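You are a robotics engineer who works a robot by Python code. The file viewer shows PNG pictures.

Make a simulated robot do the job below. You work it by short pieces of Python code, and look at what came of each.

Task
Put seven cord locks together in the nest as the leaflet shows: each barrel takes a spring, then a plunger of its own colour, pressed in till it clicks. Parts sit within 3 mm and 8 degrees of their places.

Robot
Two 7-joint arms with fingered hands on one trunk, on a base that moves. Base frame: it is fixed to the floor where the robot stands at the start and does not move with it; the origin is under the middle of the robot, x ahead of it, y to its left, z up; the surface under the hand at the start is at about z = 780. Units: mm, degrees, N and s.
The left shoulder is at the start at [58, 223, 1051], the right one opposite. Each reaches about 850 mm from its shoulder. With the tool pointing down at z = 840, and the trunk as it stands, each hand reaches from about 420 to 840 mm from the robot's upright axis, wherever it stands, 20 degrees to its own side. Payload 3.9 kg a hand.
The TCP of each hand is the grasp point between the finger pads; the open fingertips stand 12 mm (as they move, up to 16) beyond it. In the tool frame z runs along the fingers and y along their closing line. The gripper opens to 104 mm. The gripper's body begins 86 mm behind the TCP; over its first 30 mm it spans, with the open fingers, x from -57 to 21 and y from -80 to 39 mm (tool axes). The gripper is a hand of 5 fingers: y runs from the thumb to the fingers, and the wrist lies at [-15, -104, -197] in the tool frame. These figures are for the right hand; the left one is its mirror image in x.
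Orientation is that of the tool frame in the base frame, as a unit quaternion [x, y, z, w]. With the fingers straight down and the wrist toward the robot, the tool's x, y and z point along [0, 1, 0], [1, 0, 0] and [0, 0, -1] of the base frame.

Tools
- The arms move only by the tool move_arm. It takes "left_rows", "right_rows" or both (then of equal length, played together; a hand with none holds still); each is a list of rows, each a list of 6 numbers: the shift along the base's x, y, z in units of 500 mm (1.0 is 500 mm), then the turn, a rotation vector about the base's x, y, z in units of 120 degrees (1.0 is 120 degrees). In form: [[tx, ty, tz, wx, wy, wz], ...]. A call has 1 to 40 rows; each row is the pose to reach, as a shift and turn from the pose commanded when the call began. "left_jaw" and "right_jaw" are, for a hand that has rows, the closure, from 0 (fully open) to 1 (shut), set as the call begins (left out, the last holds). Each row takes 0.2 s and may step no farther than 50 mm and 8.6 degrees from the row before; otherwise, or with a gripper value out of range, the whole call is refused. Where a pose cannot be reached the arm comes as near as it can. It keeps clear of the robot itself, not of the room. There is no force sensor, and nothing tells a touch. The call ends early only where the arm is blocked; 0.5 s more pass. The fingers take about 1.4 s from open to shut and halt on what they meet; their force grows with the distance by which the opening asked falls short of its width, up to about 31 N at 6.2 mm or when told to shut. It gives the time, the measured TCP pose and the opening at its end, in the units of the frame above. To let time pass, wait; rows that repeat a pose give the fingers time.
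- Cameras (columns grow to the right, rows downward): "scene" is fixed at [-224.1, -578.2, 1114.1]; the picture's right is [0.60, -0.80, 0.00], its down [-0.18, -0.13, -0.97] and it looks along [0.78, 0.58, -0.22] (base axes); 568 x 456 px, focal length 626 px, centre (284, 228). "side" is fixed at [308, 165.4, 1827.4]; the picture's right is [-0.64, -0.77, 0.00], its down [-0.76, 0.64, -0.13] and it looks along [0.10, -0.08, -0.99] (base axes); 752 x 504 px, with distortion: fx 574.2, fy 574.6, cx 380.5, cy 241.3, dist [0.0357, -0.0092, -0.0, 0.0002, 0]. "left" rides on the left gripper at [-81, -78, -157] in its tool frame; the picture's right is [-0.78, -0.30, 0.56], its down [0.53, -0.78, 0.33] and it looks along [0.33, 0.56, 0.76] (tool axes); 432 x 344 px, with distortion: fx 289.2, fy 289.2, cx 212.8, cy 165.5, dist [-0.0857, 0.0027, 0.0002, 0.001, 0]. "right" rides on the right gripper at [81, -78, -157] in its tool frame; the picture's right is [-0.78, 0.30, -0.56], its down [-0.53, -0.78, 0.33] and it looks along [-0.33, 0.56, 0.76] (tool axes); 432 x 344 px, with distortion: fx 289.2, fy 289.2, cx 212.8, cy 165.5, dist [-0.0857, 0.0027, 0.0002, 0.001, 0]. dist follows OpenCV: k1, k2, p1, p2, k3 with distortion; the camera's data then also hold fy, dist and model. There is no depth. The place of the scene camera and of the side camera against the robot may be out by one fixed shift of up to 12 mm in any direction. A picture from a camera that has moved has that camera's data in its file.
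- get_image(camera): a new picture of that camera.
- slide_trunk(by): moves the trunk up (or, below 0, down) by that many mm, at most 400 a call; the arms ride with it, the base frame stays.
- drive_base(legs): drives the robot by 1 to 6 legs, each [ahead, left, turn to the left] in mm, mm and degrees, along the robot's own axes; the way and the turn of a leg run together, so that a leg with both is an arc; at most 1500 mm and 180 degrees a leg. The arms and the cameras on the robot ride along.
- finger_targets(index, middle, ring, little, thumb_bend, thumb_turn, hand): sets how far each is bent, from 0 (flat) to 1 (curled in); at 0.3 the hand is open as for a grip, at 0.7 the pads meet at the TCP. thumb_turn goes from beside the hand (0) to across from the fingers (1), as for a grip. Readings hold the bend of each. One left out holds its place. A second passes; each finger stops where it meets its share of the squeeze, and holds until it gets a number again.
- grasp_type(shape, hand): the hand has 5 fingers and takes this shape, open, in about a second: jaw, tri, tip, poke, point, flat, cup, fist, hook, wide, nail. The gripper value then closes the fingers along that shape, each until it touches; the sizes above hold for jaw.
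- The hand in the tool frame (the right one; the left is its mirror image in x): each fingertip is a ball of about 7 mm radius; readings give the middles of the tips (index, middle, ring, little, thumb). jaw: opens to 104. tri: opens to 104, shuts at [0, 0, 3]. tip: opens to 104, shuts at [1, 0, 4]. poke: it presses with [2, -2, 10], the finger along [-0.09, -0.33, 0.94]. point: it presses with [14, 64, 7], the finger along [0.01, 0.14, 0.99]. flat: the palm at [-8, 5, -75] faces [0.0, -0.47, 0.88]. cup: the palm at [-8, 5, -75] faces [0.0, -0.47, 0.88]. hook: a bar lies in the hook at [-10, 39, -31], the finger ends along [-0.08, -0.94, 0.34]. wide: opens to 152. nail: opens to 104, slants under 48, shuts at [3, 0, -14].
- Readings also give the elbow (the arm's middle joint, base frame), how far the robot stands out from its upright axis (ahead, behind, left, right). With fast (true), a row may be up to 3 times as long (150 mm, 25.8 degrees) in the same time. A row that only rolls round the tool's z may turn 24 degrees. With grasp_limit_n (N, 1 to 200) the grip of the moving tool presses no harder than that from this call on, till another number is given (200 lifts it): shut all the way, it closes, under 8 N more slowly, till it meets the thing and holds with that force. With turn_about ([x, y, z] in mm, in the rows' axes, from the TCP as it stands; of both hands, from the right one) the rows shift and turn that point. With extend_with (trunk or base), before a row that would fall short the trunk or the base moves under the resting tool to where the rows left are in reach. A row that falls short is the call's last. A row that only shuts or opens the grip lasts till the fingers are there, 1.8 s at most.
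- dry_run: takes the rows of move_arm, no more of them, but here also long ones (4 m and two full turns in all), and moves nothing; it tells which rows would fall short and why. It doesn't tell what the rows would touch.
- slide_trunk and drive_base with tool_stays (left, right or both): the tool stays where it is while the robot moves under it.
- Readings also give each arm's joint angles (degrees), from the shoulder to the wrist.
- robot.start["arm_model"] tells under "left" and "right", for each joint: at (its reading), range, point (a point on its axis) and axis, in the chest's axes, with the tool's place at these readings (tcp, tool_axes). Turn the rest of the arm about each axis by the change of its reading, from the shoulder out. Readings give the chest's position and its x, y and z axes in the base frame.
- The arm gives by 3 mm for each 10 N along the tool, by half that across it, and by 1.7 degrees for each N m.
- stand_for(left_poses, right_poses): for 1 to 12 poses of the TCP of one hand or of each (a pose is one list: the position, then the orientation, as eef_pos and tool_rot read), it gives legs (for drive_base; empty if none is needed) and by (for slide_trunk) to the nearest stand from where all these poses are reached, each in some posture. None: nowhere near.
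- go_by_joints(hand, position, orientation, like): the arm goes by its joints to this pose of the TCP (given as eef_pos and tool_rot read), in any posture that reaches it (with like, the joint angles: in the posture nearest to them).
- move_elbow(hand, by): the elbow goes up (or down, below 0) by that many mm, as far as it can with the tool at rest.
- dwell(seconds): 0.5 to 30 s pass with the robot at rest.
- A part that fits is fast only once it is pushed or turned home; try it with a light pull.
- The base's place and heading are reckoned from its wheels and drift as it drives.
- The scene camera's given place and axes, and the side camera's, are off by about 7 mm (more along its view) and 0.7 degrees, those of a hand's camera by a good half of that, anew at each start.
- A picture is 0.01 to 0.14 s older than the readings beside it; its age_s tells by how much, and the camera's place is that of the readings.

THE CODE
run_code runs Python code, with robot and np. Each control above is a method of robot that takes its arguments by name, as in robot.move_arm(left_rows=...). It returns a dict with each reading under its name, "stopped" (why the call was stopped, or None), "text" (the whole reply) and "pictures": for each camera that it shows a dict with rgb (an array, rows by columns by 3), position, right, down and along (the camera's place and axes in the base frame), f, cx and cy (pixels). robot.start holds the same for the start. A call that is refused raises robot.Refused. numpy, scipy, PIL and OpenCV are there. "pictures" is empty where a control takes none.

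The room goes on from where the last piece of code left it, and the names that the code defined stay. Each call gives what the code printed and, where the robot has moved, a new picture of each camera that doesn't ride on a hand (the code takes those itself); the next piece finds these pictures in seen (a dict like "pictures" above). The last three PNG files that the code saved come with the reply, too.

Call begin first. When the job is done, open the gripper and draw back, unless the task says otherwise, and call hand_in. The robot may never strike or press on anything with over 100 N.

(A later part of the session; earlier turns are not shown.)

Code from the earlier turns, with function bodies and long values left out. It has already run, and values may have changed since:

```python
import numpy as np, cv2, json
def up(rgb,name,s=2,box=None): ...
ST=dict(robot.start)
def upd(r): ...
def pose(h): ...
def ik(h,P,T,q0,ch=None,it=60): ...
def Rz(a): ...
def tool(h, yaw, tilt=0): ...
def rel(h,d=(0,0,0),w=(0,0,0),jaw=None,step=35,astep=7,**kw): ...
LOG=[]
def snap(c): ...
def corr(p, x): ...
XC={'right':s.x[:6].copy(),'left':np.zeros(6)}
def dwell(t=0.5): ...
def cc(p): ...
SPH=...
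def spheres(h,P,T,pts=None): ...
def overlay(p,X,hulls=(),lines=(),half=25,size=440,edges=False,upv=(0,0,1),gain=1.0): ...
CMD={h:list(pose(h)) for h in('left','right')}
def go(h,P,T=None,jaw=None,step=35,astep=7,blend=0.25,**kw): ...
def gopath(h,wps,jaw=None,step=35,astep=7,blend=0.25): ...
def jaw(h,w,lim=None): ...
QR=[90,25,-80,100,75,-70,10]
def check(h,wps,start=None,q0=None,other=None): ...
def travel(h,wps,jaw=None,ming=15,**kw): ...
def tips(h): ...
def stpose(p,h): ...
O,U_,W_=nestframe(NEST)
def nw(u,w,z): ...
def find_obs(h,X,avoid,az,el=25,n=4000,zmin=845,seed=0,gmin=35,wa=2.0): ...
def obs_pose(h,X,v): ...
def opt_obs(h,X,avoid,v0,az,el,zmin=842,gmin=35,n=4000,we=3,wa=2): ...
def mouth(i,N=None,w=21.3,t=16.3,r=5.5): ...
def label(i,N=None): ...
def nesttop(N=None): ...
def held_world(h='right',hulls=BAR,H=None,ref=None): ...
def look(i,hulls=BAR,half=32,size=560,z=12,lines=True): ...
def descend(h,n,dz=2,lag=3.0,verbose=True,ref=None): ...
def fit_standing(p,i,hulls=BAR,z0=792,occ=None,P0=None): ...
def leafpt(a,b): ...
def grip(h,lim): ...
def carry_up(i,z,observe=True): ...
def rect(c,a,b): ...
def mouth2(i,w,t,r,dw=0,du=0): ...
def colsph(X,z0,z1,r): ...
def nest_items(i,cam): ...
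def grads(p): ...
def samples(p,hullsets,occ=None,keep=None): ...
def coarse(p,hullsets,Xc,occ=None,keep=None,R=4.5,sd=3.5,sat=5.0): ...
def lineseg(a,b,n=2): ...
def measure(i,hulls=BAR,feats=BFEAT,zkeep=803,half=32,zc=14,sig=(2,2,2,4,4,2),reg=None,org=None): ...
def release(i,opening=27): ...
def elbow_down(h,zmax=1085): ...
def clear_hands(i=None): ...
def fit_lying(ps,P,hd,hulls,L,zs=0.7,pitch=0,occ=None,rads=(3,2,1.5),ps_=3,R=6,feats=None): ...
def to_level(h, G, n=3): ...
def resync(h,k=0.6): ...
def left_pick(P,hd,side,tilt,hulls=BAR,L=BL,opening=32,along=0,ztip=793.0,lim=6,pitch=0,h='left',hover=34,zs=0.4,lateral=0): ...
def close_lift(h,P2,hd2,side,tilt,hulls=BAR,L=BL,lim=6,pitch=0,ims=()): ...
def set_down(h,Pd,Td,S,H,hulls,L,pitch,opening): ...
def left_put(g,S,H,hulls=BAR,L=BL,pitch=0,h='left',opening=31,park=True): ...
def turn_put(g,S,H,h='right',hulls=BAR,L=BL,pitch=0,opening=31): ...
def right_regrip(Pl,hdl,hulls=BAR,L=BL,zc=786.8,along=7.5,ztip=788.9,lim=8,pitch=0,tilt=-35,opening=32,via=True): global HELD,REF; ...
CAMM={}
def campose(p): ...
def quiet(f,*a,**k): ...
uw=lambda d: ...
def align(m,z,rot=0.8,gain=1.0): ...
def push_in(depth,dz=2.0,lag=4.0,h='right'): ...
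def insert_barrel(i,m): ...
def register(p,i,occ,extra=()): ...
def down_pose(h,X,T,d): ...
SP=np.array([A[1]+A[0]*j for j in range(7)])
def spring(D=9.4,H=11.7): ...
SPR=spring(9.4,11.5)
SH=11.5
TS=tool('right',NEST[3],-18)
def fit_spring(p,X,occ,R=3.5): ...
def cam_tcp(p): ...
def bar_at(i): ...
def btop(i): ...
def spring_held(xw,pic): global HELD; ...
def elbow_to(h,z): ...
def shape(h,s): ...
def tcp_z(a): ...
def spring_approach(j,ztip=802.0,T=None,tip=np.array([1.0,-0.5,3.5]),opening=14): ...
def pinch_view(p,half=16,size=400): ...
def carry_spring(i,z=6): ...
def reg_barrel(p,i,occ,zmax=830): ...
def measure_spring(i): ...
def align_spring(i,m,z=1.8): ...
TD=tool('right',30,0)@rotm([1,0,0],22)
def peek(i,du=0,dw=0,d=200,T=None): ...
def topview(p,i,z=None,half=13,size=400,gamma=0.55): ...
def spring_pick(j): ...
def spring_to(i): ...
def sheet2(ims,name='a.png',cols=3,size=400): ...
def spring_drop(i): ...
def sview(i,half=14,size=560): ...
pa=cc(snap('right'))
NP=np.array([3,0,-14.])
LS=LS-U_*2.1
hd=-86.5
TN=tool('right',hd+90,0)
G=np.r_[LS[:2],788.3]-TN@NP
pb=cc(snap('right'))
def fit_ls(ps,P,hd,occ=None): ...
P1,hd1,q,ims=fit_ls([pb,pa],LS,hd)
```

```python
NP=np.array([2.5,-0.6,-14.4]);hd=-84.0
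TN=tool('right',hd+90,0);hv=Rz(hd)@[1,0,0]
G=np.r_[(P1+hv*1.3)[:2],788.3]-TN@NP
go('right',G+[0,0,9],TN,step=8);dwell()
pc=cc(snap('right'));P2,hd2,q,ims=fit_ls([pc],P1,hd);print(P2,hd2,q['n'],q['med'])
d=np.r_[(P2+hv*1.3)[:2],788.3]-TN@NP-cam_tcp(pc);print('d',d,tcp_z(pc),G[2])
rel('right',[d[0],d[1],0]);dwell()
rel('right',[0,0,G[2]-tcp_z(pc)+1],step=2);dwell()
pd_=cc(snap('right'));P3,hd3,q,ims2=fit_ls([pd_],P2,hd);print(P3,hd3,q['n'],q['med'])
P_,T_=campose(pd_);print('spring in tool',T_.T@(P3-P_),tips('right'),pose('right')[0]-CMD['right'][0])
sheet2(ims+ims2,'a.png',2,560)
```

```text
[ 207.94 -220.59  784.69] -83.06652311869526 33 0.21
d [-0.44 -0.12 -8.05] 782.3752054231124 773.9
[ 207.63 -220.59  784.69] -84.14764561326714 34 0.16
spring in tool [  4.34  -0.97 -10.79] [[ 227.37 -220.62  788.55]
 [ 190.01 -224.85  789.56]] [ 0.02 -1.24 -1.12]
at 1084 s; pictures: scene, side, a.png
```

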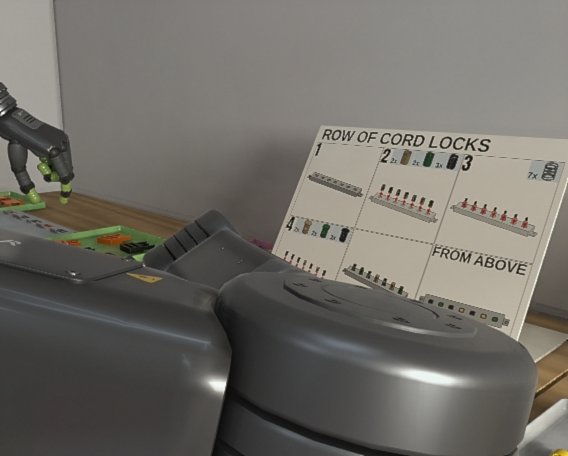

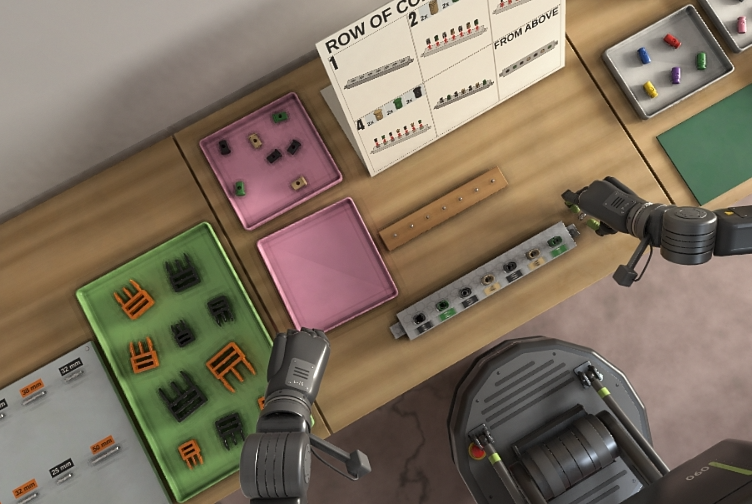

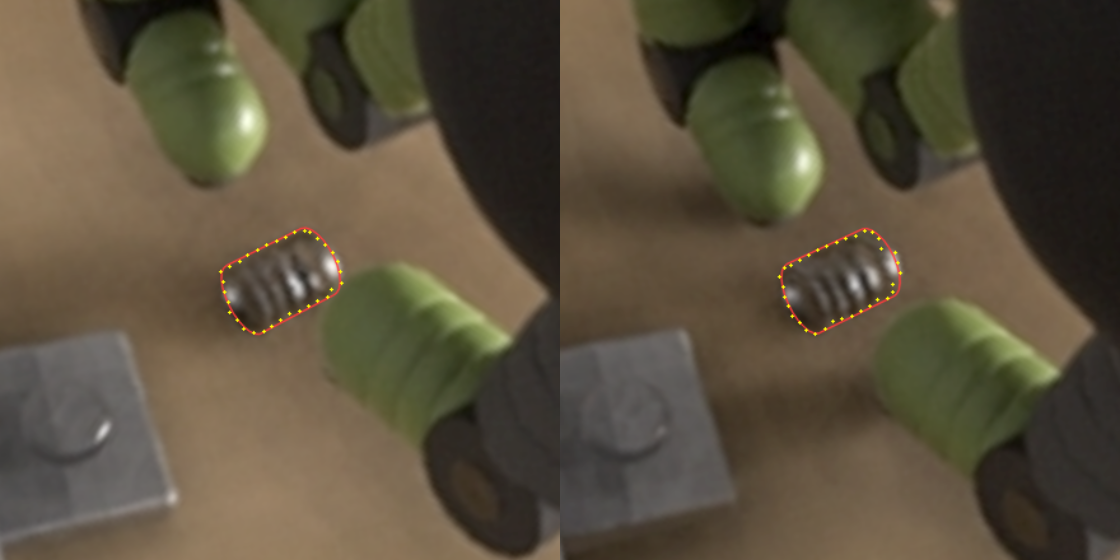

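```python
def nail_view(p,half=18,size=400,X=(2.5,-0.5,-12)):
    q=dict(LOG[p['id']]);c,C=CAMM[p['cam']];q['position']=c;q['right'],q['down'],q['along']=C.T;q=corr(q,XC[p['cam']])
    return overlay(q,X,half=half,size=size,gain=1.3,upv=(0,1,0))
rel('right',-hv*0.6);rel('right',[0,0,-1.7],step=1);dwell()
v=[nail_view(snap('right'))];print(tips('right'),pose('right')[0]-CMD['right'][0])
jaw('right',0,3);dwell(2);v.append(nail_view(snap('right')));print(ST['right_width'],ST['right_fingertips'],tips('right'))
sheet2(v,'a.png',2,560)
```

```text
[[ 228.37 -219.62  787.95]
 [ 191.01 -223.85  788.96]] [ 1.08 -0.84 -0.02]
5.2 [[3.8, 8.1, -15.0], [-9.1, -3.8, -53.0], [-25.5, -5.5, -59.3], [-36.8, -7.2, -66.7], [2.3, -12.2, -15.9]] [[ 217.9  -218.97  788.78]
 [ 197.87 -222.59  789.73]]
at 1089 s; pictures: scene, side, a.png
```

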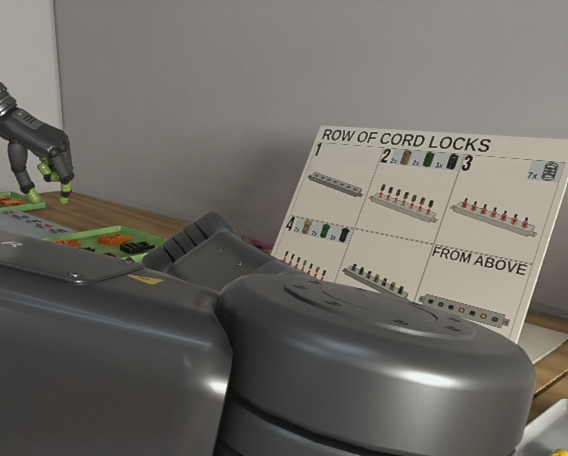

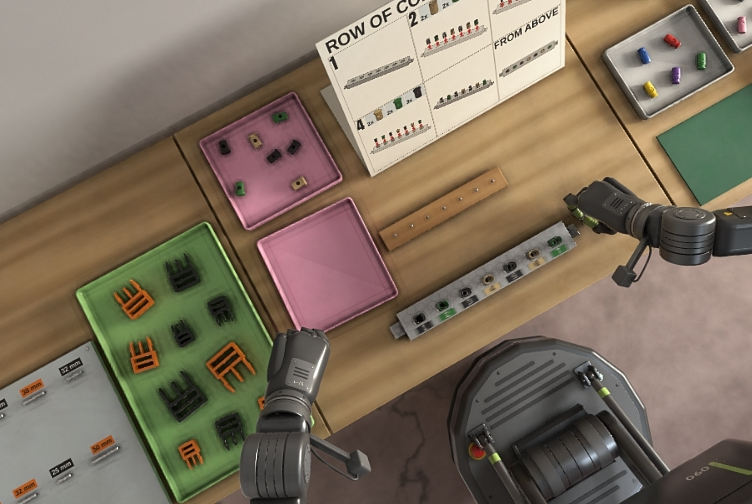

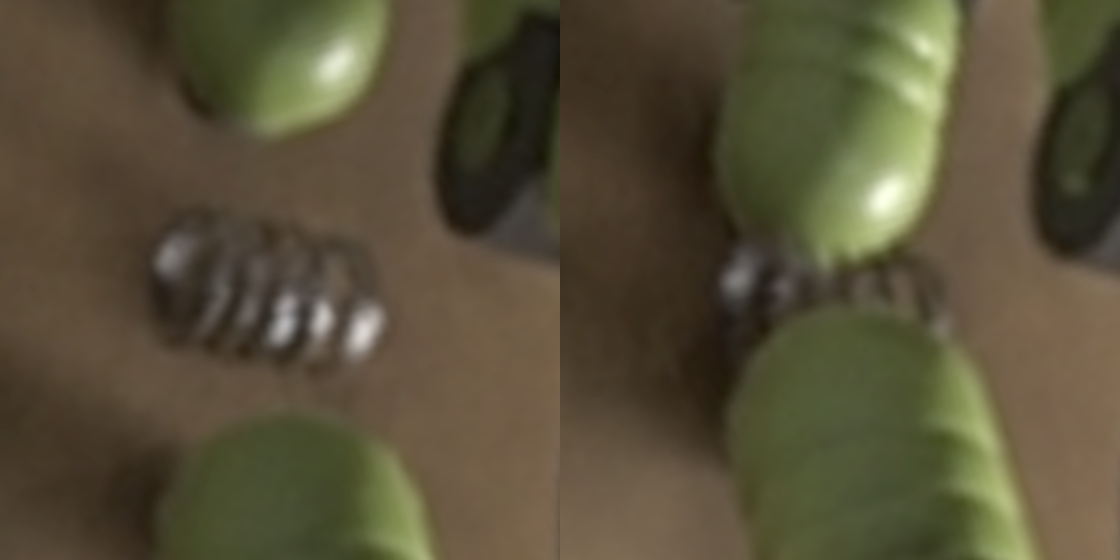

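```python
rel('right',[0,0,4],step=2);dwell(1);v=[nail_view(snap('right'))];print(ST['right_width'])
dwell(4);v.append(nail_view(snap('right')));print(ST['right_width'],ST['right_fingertips'],tips('right'))
sheet2(v,'a.png',2,560)
```

```text
5.2
3.8 [[4.0, 6.4, -13.8], [-9.1, -3.8, -53.0], [-25.2, -6.6, -60.7], [-36.6, -7.2, -67.2], [2.3, -12.2, -15.9]] [[ 216.49 -219.75  791.38]
 [ 198.17 -223.39  793.53]]
at 1095 s; pictures: scene, side, a.png
```

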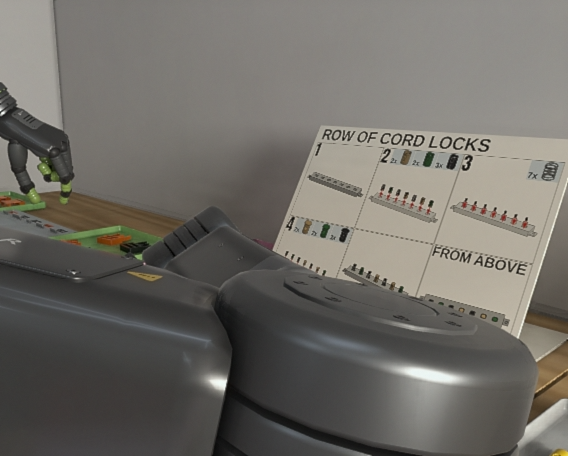

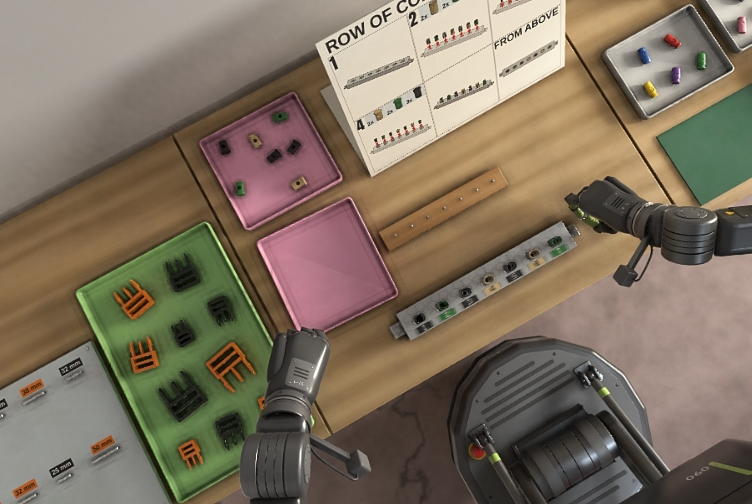

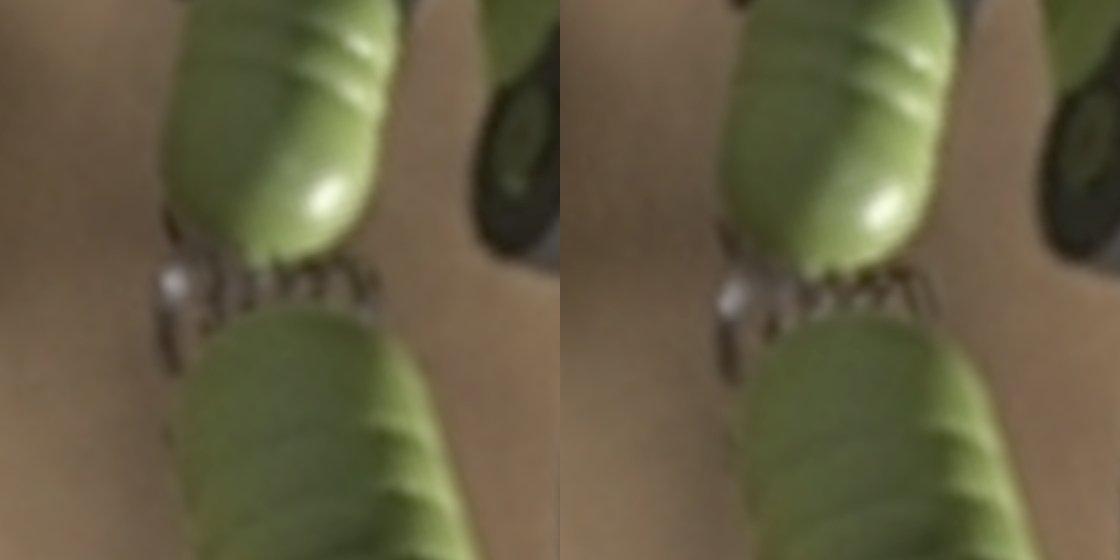

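```python
v=v[-1:]
for k in range(3):
    dwell(4);v.append(nail_view(snap('right')));print(ST['right_width'],ST['right_fingertips'][0],ST['right_fingertips'][4])
sheet2(v,'a.png',4,400)
```

```text
3.3 [4.0, 6.4, -13.8] [2.6, -12.1, -15.1]
3.3 [4.0, 6.4, -13.8] [2.6, -12.1, -15.1]
3.1 [4.0, 6.4, -13.8] [1.2, -12.0, -14.9]
at 1107 s; pictures: scene, side, a.png
```

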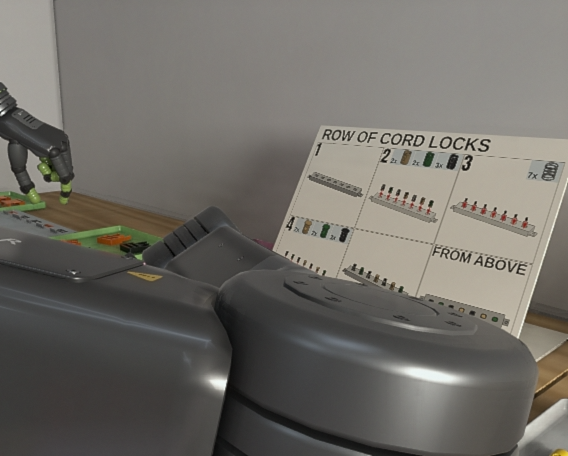

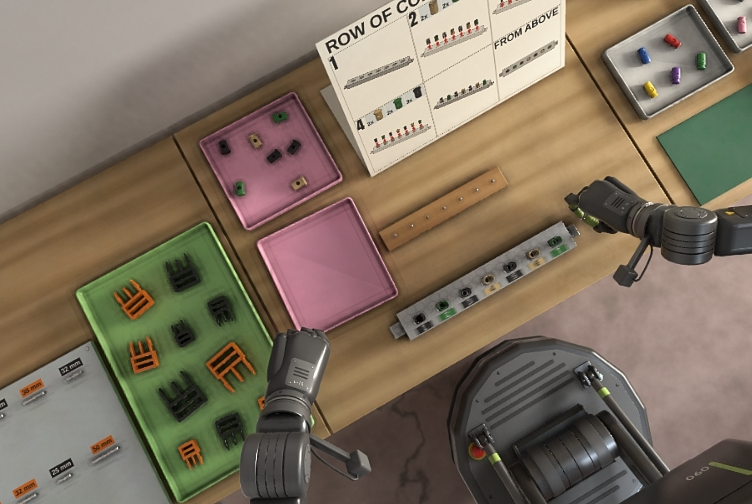

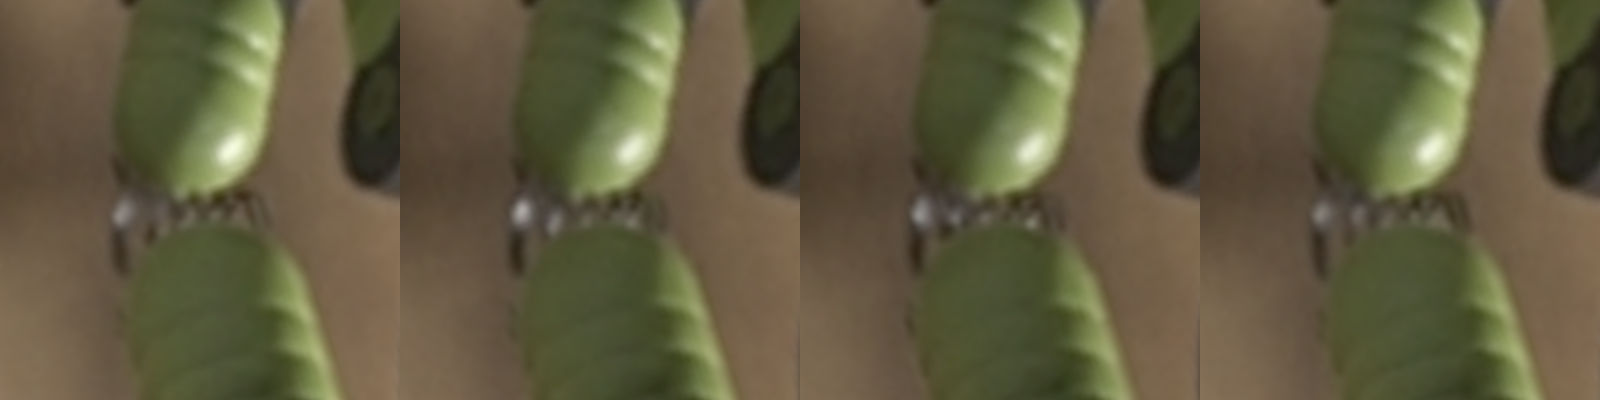

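```python
XS=nw(240,-32,799)
def PT(X,yaw,tilt,h='right',off=None):
    T=tool(h,yaw,tilt);return (np.array(X)-T@(NP if off is None else off),T)
X0=CMD['right'][0]+CMD['right'][1]@NP;X0[2]=799
wps=[PT(X0,6,0),PT(XS,6,0),PT(XS,22,8),PT(XS,38,18),PT(XS,52,29),PT(XS,64,40),PT(XS,73,51),PT(XS,79,62),PT(XS,80,72)]
print(check('right',wps))
q=np.array(ST['right_joint angles'])
for P,T in wps:
    q,e,m,pts=ik('right',P,T,q,None,20);S=spheres('right',P,T,pts);ww=(S[:,:3]-nw(0,0,0))@W_
    dd=np.hypot(np.maximum(S[:,2]-780,0),np.maximum(-95-ww,0))-S[:,3]
    print(int(m),round(e,1),pts[3].round(),int(np.linalg.norm(pts[3]-[-224,-578,1114])),int(dd[10:].min()),int(dd[:10].min()))
gopath('right',wps[:5],step=8,astep=5);print(ST['right_elbow'],ST['right_width'],ST['stopped'])
v=[nail_view(snap('right'))];sheet2(v,'a.png',1,400)
```

```text
{'hand': 422, 'leaf': 212, 'low': 51, 'marg': 9, 'ikerr': 0, 'cam': 123}
22 0.0 [ -78. -488. 1002.] 204 102 -6
12 0.0 [-126. -508. 1009.] 160 102 -6
13 0.0 [-126. -509. 1013.] 156 103 -5
12 0.0 [-131. -511. 1014.] 151 101 -4
10 0.0 [-145. -514. 1014.] 142 95 -2
9 0.0 [-166. -519. 1013.] 130 85 0
9 0.0 [-188. -521. 1011.] 123 73 2
11 0.0 [-207. -521. 1001.] 127 59 5
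12 0.0 [-222. -517.  981.] 146 47 7
[-144.6, -514.5, 1029.1] 3.1 None
at 1111 s; pictures: scene, side, a.png
```

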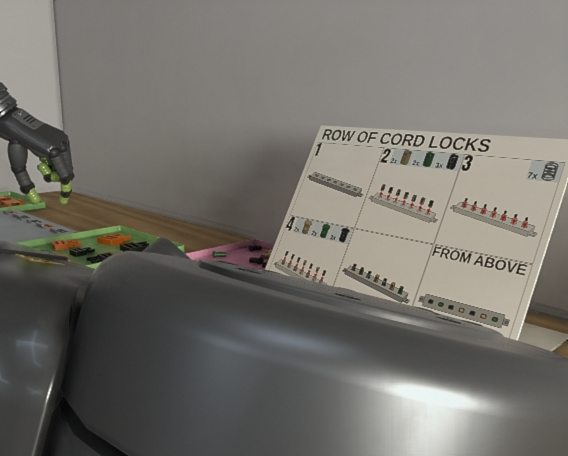

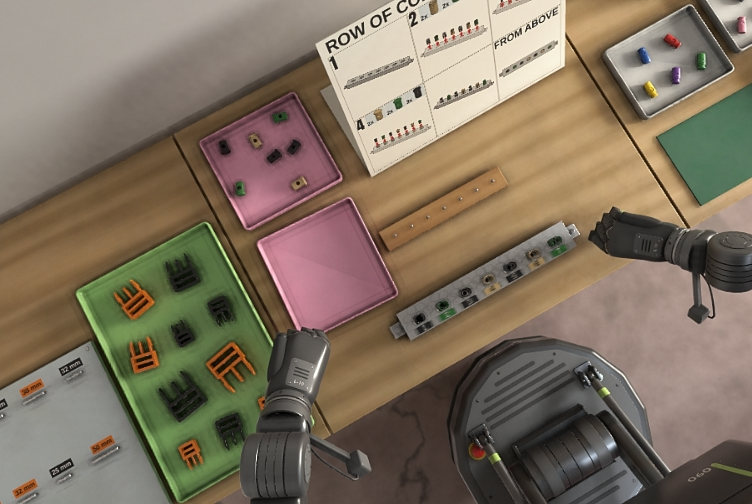

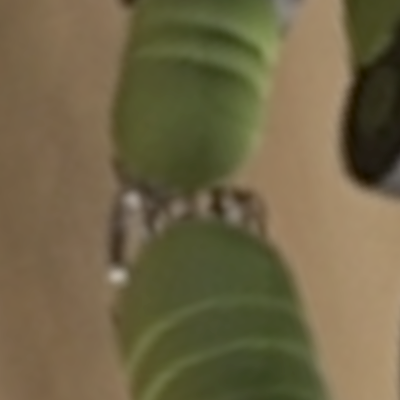

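```python
r=upd(robot.move_elbow(hand='right',by=-90.));print(ST['right_elbow'],ST['stopped'],pose('right')[0]-CMD['right'][0],ST['right_joint angles']);CMD['right']=list(pose('right'))
gopath('right',wps[5:7],step=8,astep=5);print(ST['right_elbow'],ST['right_width'],ST['stopped'])
if np.linalg.norm(np.array(ST['right_elbow'])-[-224,-578,1114])<150: elbow_to('right',940)
gopath('right',wps[7:],step=8,astep=5);dwell();print(ST['right_elbow'],ST['right_width'],ST['stopped'],tips('right'))
pe=snap('right')
v=[nail_view(pe),overlay(cc(pe),XS+[0,0,-6],half=25,size=400,gain=1.3)];sheet2(v,'a.png',2,560);up(pe['rgb'],'b.png',2)
```

```text
[-173.4, -494.3, 937.4] None [-1.29  0.29 -1.69] [41.1, 63.2, -47.4, 133.7, 40.6, -58.3, -6.2]
[-215.0, -507.9, 966.3] 3.1 None
[-261.4, -488.3, 931.5] 3.3 None [[ 160.74 -231.51  798.67]
 [ 156.86 -250.71  801.72]]
at 1117 s; pictures: scene, side, a.png, b.png
```

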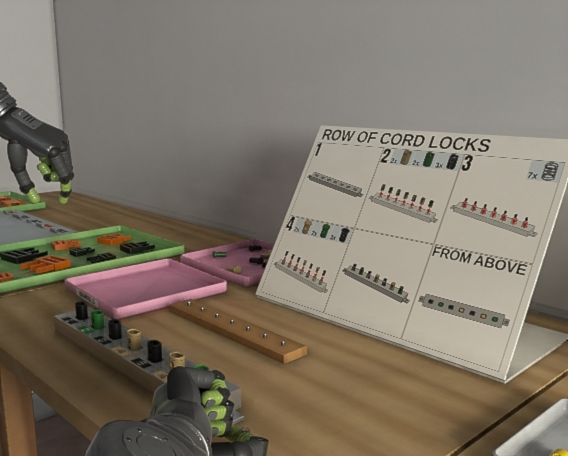

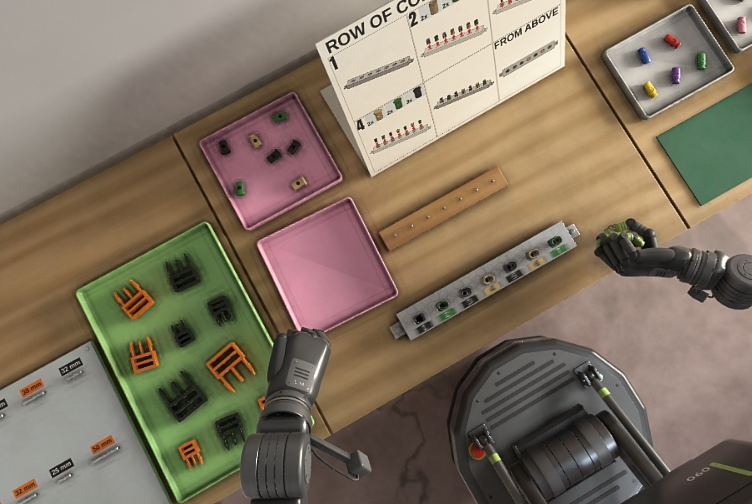

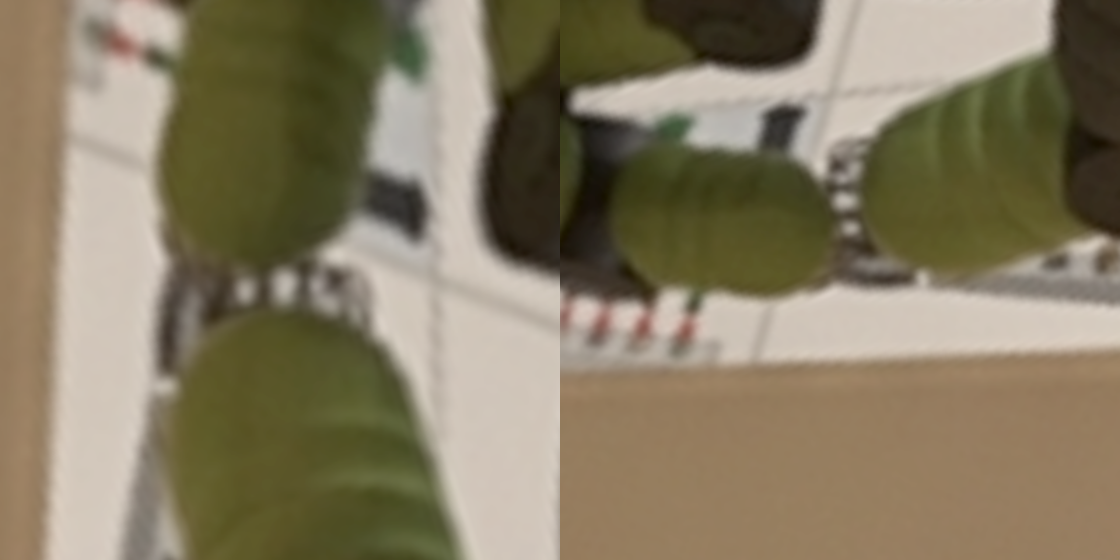

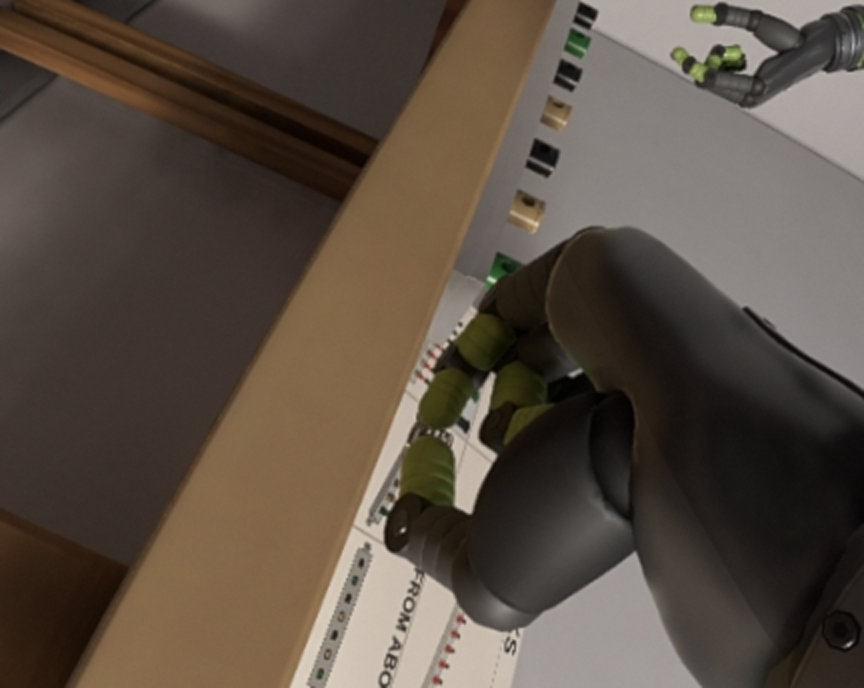

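```python
NPc=np.array([3.0,-2.5,-14.6])
def pinch_z():
    p=snap('right');P_,T_=campose(p);P2,T2=pose('right');return (P_+T_@NPc)[2],(P2+T2@NPc)[2],(CMD['right'][0]+CMD['right'][1]@NPc)[2]
print(pinch_z())
rel('right',[0,0,-8],step=2);dwell();print(pinch_z())
for k in range(4):
    rel('right',[0,0,-1.2]);dwell();z=pinch_z();print(np.round(z,1))
    if 0.5*(z[0]+z[1])<787.2:break
pe=snap('right')
v=[nail_view(pe),overlay(cc(pe),XS+[0,0,-12],half=25,size=400,gain=1.3)];sheet2(v,'a.png',2,560)
ps=snap('scene');up(ps['rgb'][380:456,170:310],'b.png',6)
```

```text
(np.float64(800.8134572451231), np.float64(799.8774118889638), np.float64(798.7839571342868))
(np.float64(792.2614060237296), np.float64(790.0774118889638), np.float64(790.7839571342868))
[791.1 789.7 789.6]
[788.2 789.3 788.4]
[788.5 788.1 787.2]
[787.6 787.1 786. ]
at 1122 s; pictures: scene, side, a.png, b.png
```

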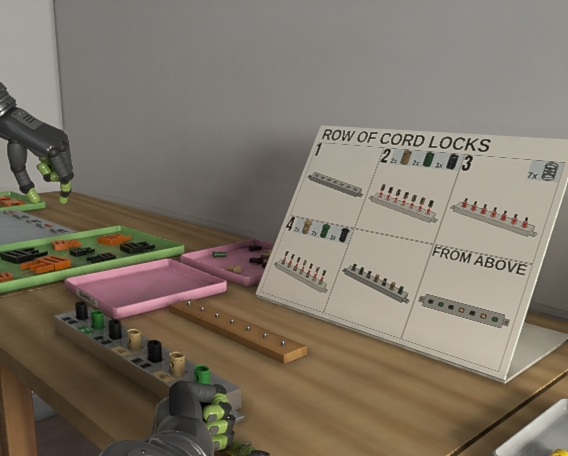

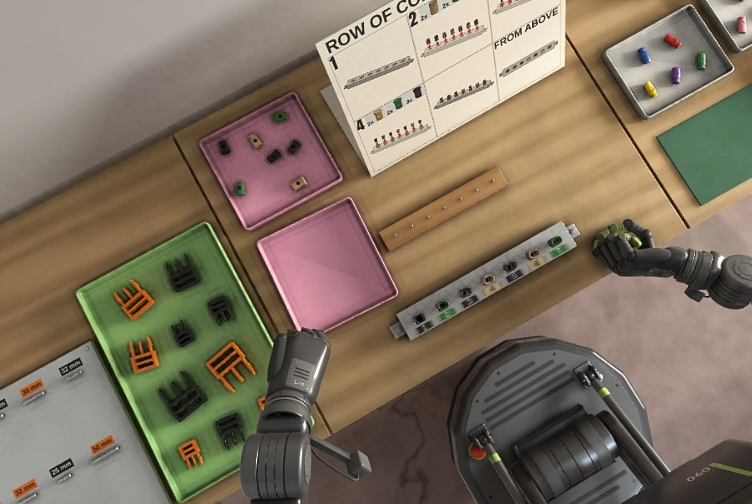

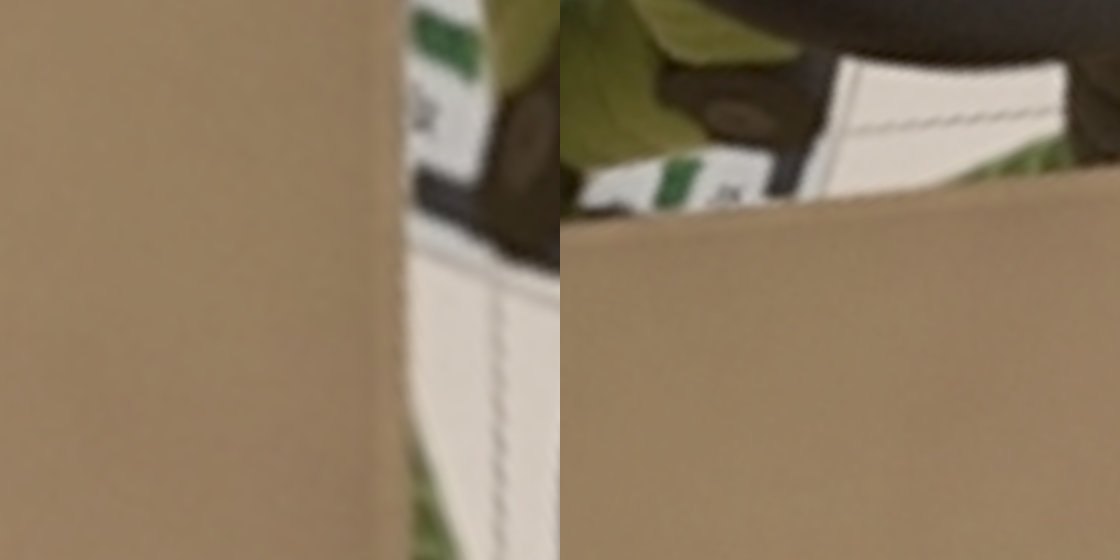

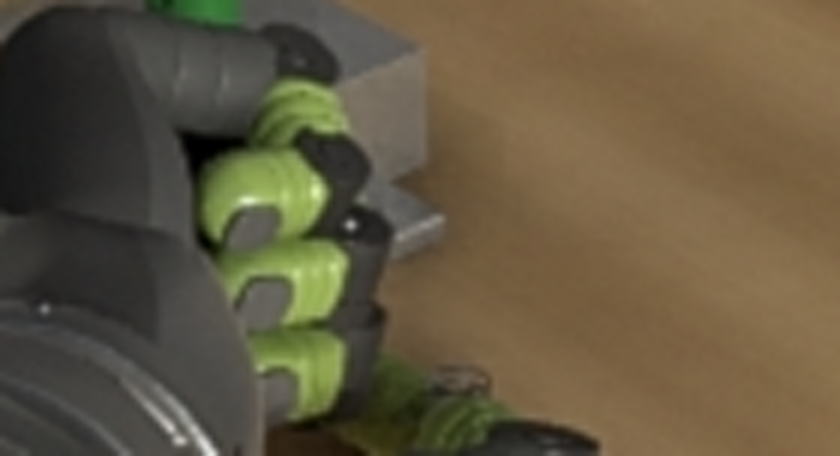

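```python
rel('right',[0,0,-0.8]);dwell();print(np.round(pinch_z(),1))
jaw('right',12,3);dwell(1.5);print(ST['right_width'])
s1=snap('scene')['rgb'][410:456,200:290]
jaw('right',24,3);dwell(1.5);print(ST['right_width'])
s2=snap('scene')['rgb'][410:456,200:290]
up(np.vstack([s1,s2]),'b.png',8)
```

```text
[787.5 787.5 785.2]
10.4
23.8
at 1129 s; pictures: scene, side, b.png
```

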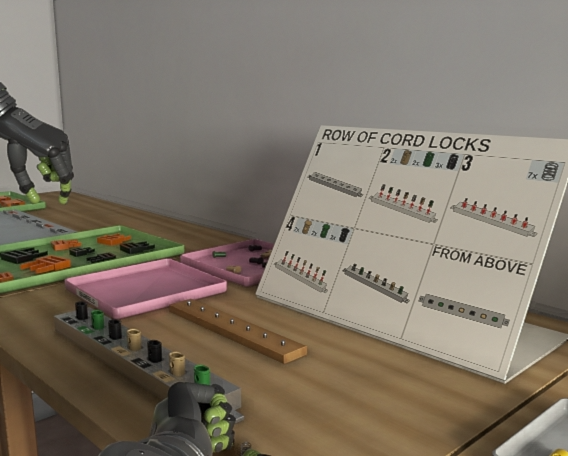

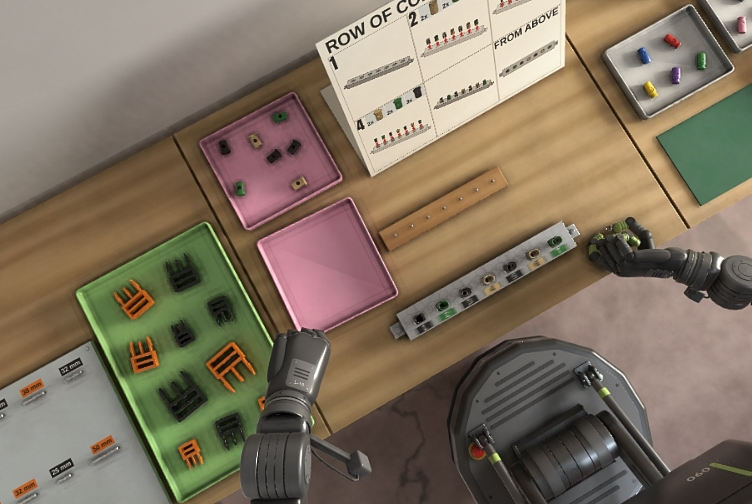

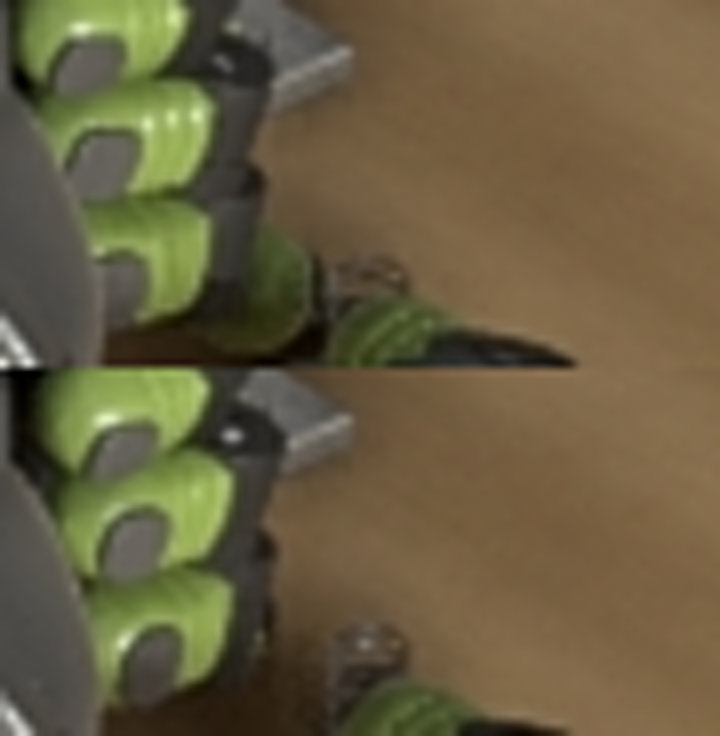

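```python
rel('right',[0,0,30],step=4);dwell()
pf=cc(snap('right'))
XS2=XS+[0,0,45]
back=[PT(XS2,79,62),PT(XS2,73,51),PT(XS2,64,40),PT(XS2,52,29),PT(XS2,38,18),PT(XS2,22,8),PT(XS2,6,0)]
for k in range(0,7,2):
    gopath('right',back[k:k+2],step=15,astep=6);dcam=np.linalg.norm(np.array(ST['right_elbow'])-[-224,-578,1114]);print(ST['right_elbow'],int(dcam),ST['stopped'])
    if dcam<135: elbow_to('right',ST['right_elbow'][2]-60)
shape('right','tip');jaw('right',14,8)
go('right',CMD['right'][0],TS);dwell()
pg=cc(snap('right'));XU=np.r_[XS[:2],785.75]
sheet2([overlay(pf,XU+[0,0,5],half=30,size=560,gain=1.3),overlay(pg,XU,half=30,size=560,gain=1.3)],'a.png',2,560);print(ST['right_elbow'])
```

```text
[-209.9, -514.4, 984.5] 144 None
[-159.0, -500.7, 954.2] 189 None
[-131.6, -486.0, 936.4] 220 None
[-133.5, -481.8, 927.2] 228 None
[-175.7, -490.3, 926.3]
at 1143 s; pictures: scene, side, a.png
```

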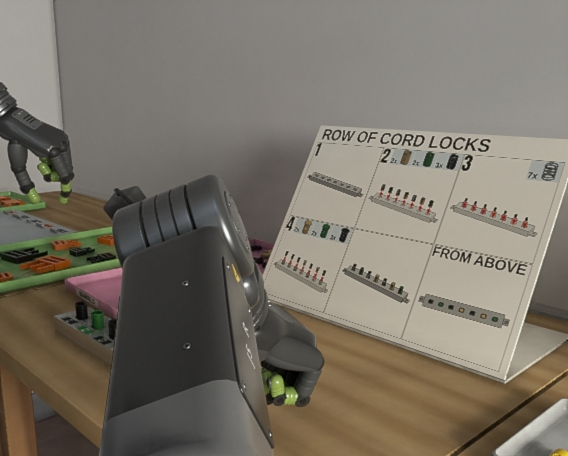

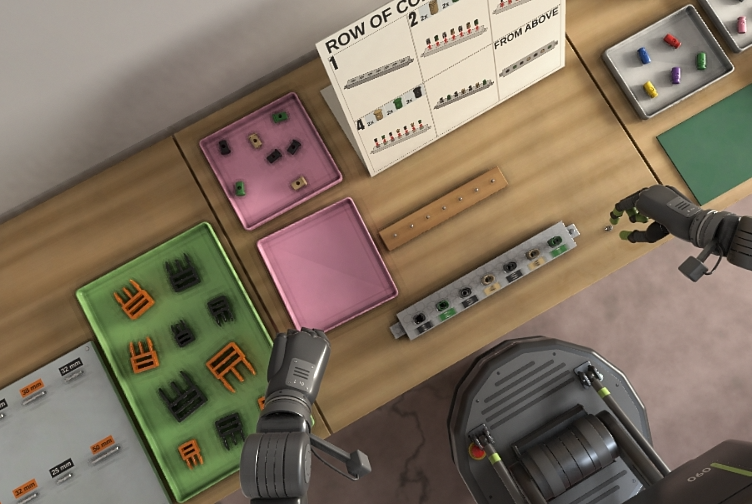

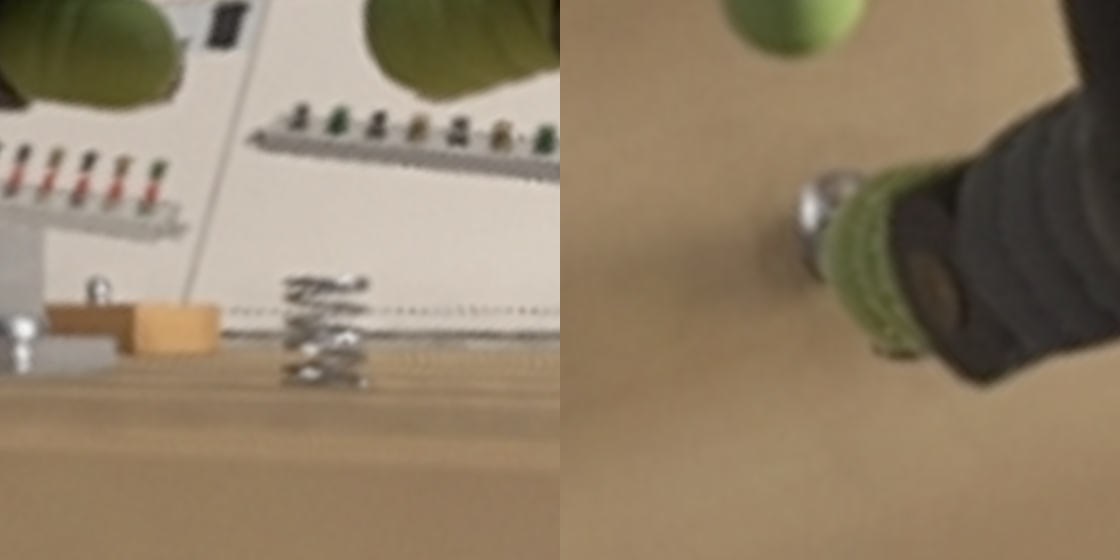

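```python
def ovray(p,X,px,py,half,size,upv=(0,0,1)):
    X=np.array(X,float);n=X-p['position'];n/=np.linalg.norm(n);ex=np.cross(n,upv);ex/=np.linalg.norm(ex);ey=np.cross(ex,n);res=2*half/size
    return X+ex*(px*res-half)+ey*(half-py*res)
def tri2(ps,Ys):
    A=np.zeros((3,3));b=np.zeros(3)
    for p,Y in zip(ps,Ys):
        d=Y-p['position'];d/=np.linalg.norm(d);M=np.eye(3)-np.outer(d,d);A+=M;b+=M@p['position']
    return np.linalg.solve(A,b)
Xs=tri2([pf,pg],[ovray(pf,XU+[0,0,5],326,333,30,560),ovray(pg,XU,279,226,30,560)]);print(Xs,uw(Xs-XS))
SP=list(SP)+[np.r_[Xs[:2],785.75]];print(len(SP))
x,ims=spring_approach(len(SP)-1,ztip=789.8,opening=15);pic=LOG[-1]
print(x,tips('right'))
sheet2([ims[0],ims[-1],pinch_view(pic)],'a.png',3,500)
```

```text
[ 163.84 -242.85  785.04] [  2.3   6.3 -14. ]
8
off [ 0.6  1.7 -0.9] 19 0.19
off [-0.9 -0.2  0.4] 19 0.17
off [0.1 0.4 0.6] 21 0.28
[ 163.19 -242.36  785.74] [[ 177.2  -245.83  788.03]
 [ 149.72 -242.1   789.6 ]]
at 1149 s; pictures: scene, side, a.png
```

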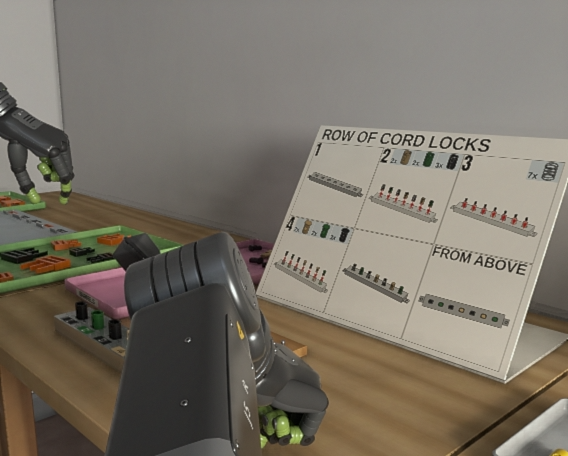

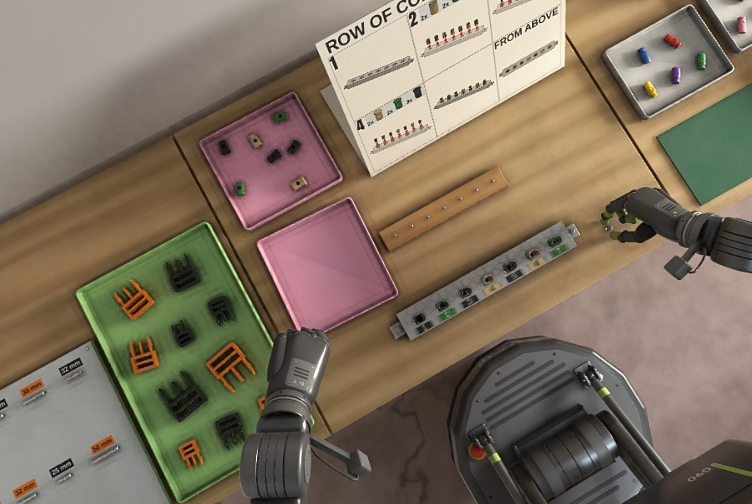

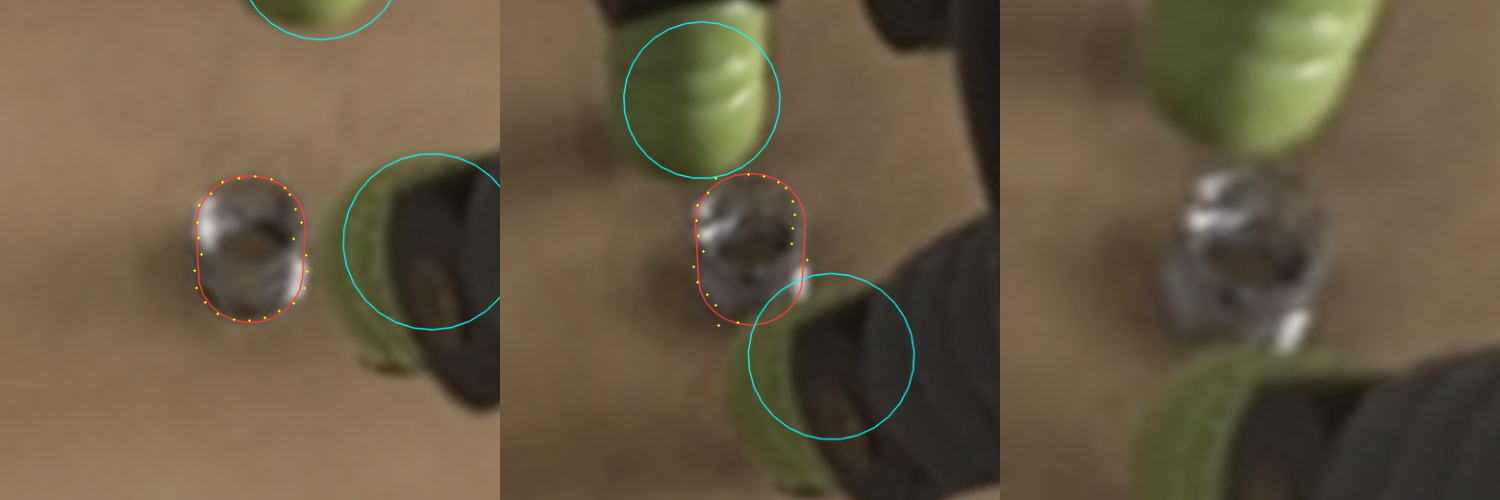

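```python
pv=[pinch_view(pic)]
jaw('right',0,2);dwell(2);pv.append(pinch_view(snap('right')));w=[ST['right_width']]
rel('right',[0,0,3],step=1.5);dwell(2);pv.append(pinch_view(snap('right')));w.append(ST['right_width'])
dwell(3);pv.append(pinch_view(snap('right')));w.append(ST['right_width'])
spring_held(x,pic);print('widths',w)
sheet2(pv,'a.png',4)
```

```text
held at [-0.21 -0.3   6.91]
widths [6.6, 6.6, 6.6]
at 1157 s; pictures: scene, side, a.png
```

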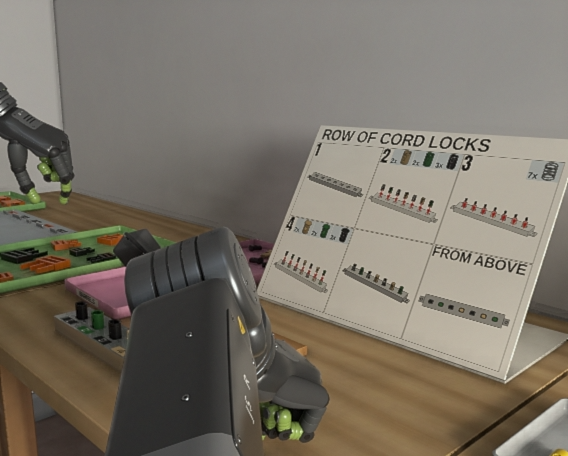

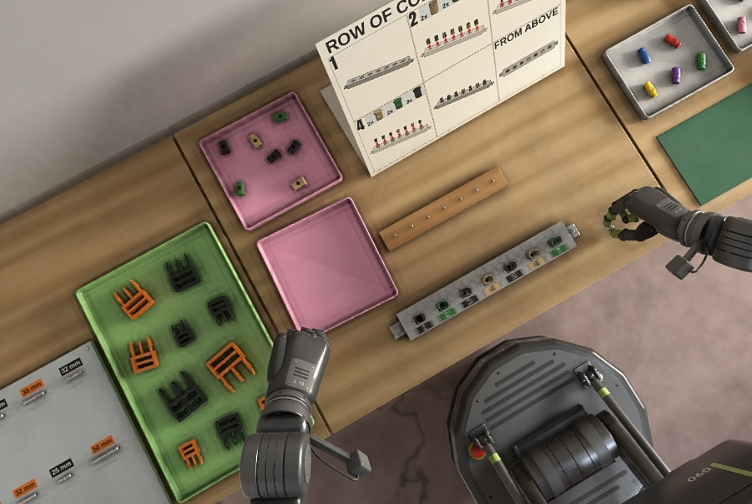

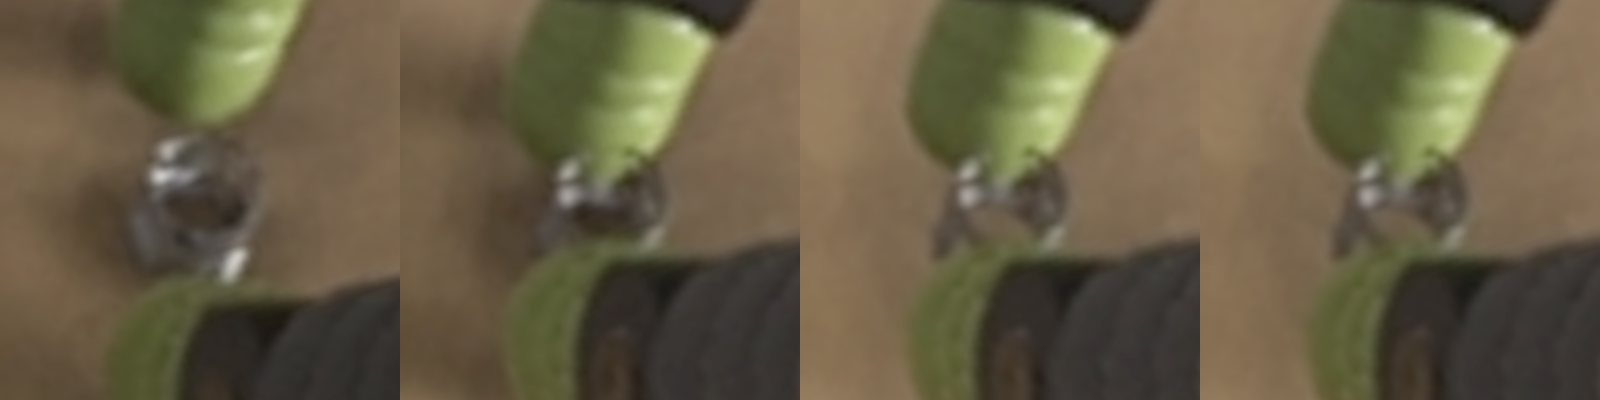

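```python
P_=CMD['right'][0].copy();P_[2]=815
A=nw(240,80,822);B=nw(60,80,822)
print(travel('right',[(P_,TS),(A,TS),(B,TS)],step=12),ST['right_elbow'],ST['right_width'])
if ST['right_elbow'][2]<960: elbow_to('right',1010)
print(ST['right_elbow'])
carry_spring(1,7)
rel('right',W_*1.5+[0,0,-3],step=2);dwell()
sheet2(sview(1),'a.png',2,560)
```

```text
{'hand': 276, 'leaf': 157, 'low': 37, 'marg': 13, 'ikerr': 0, 'cam': 219} [0.7, -341.9, 874.9] 6.6
[28.0, -401.4, 1007.0]
width 6.4
right [ 0.85 -1.55  0.3  -0.27]
left [0.   0.   1.82 1.07]
at 1178 s; pictures: scene, side, a.png
```

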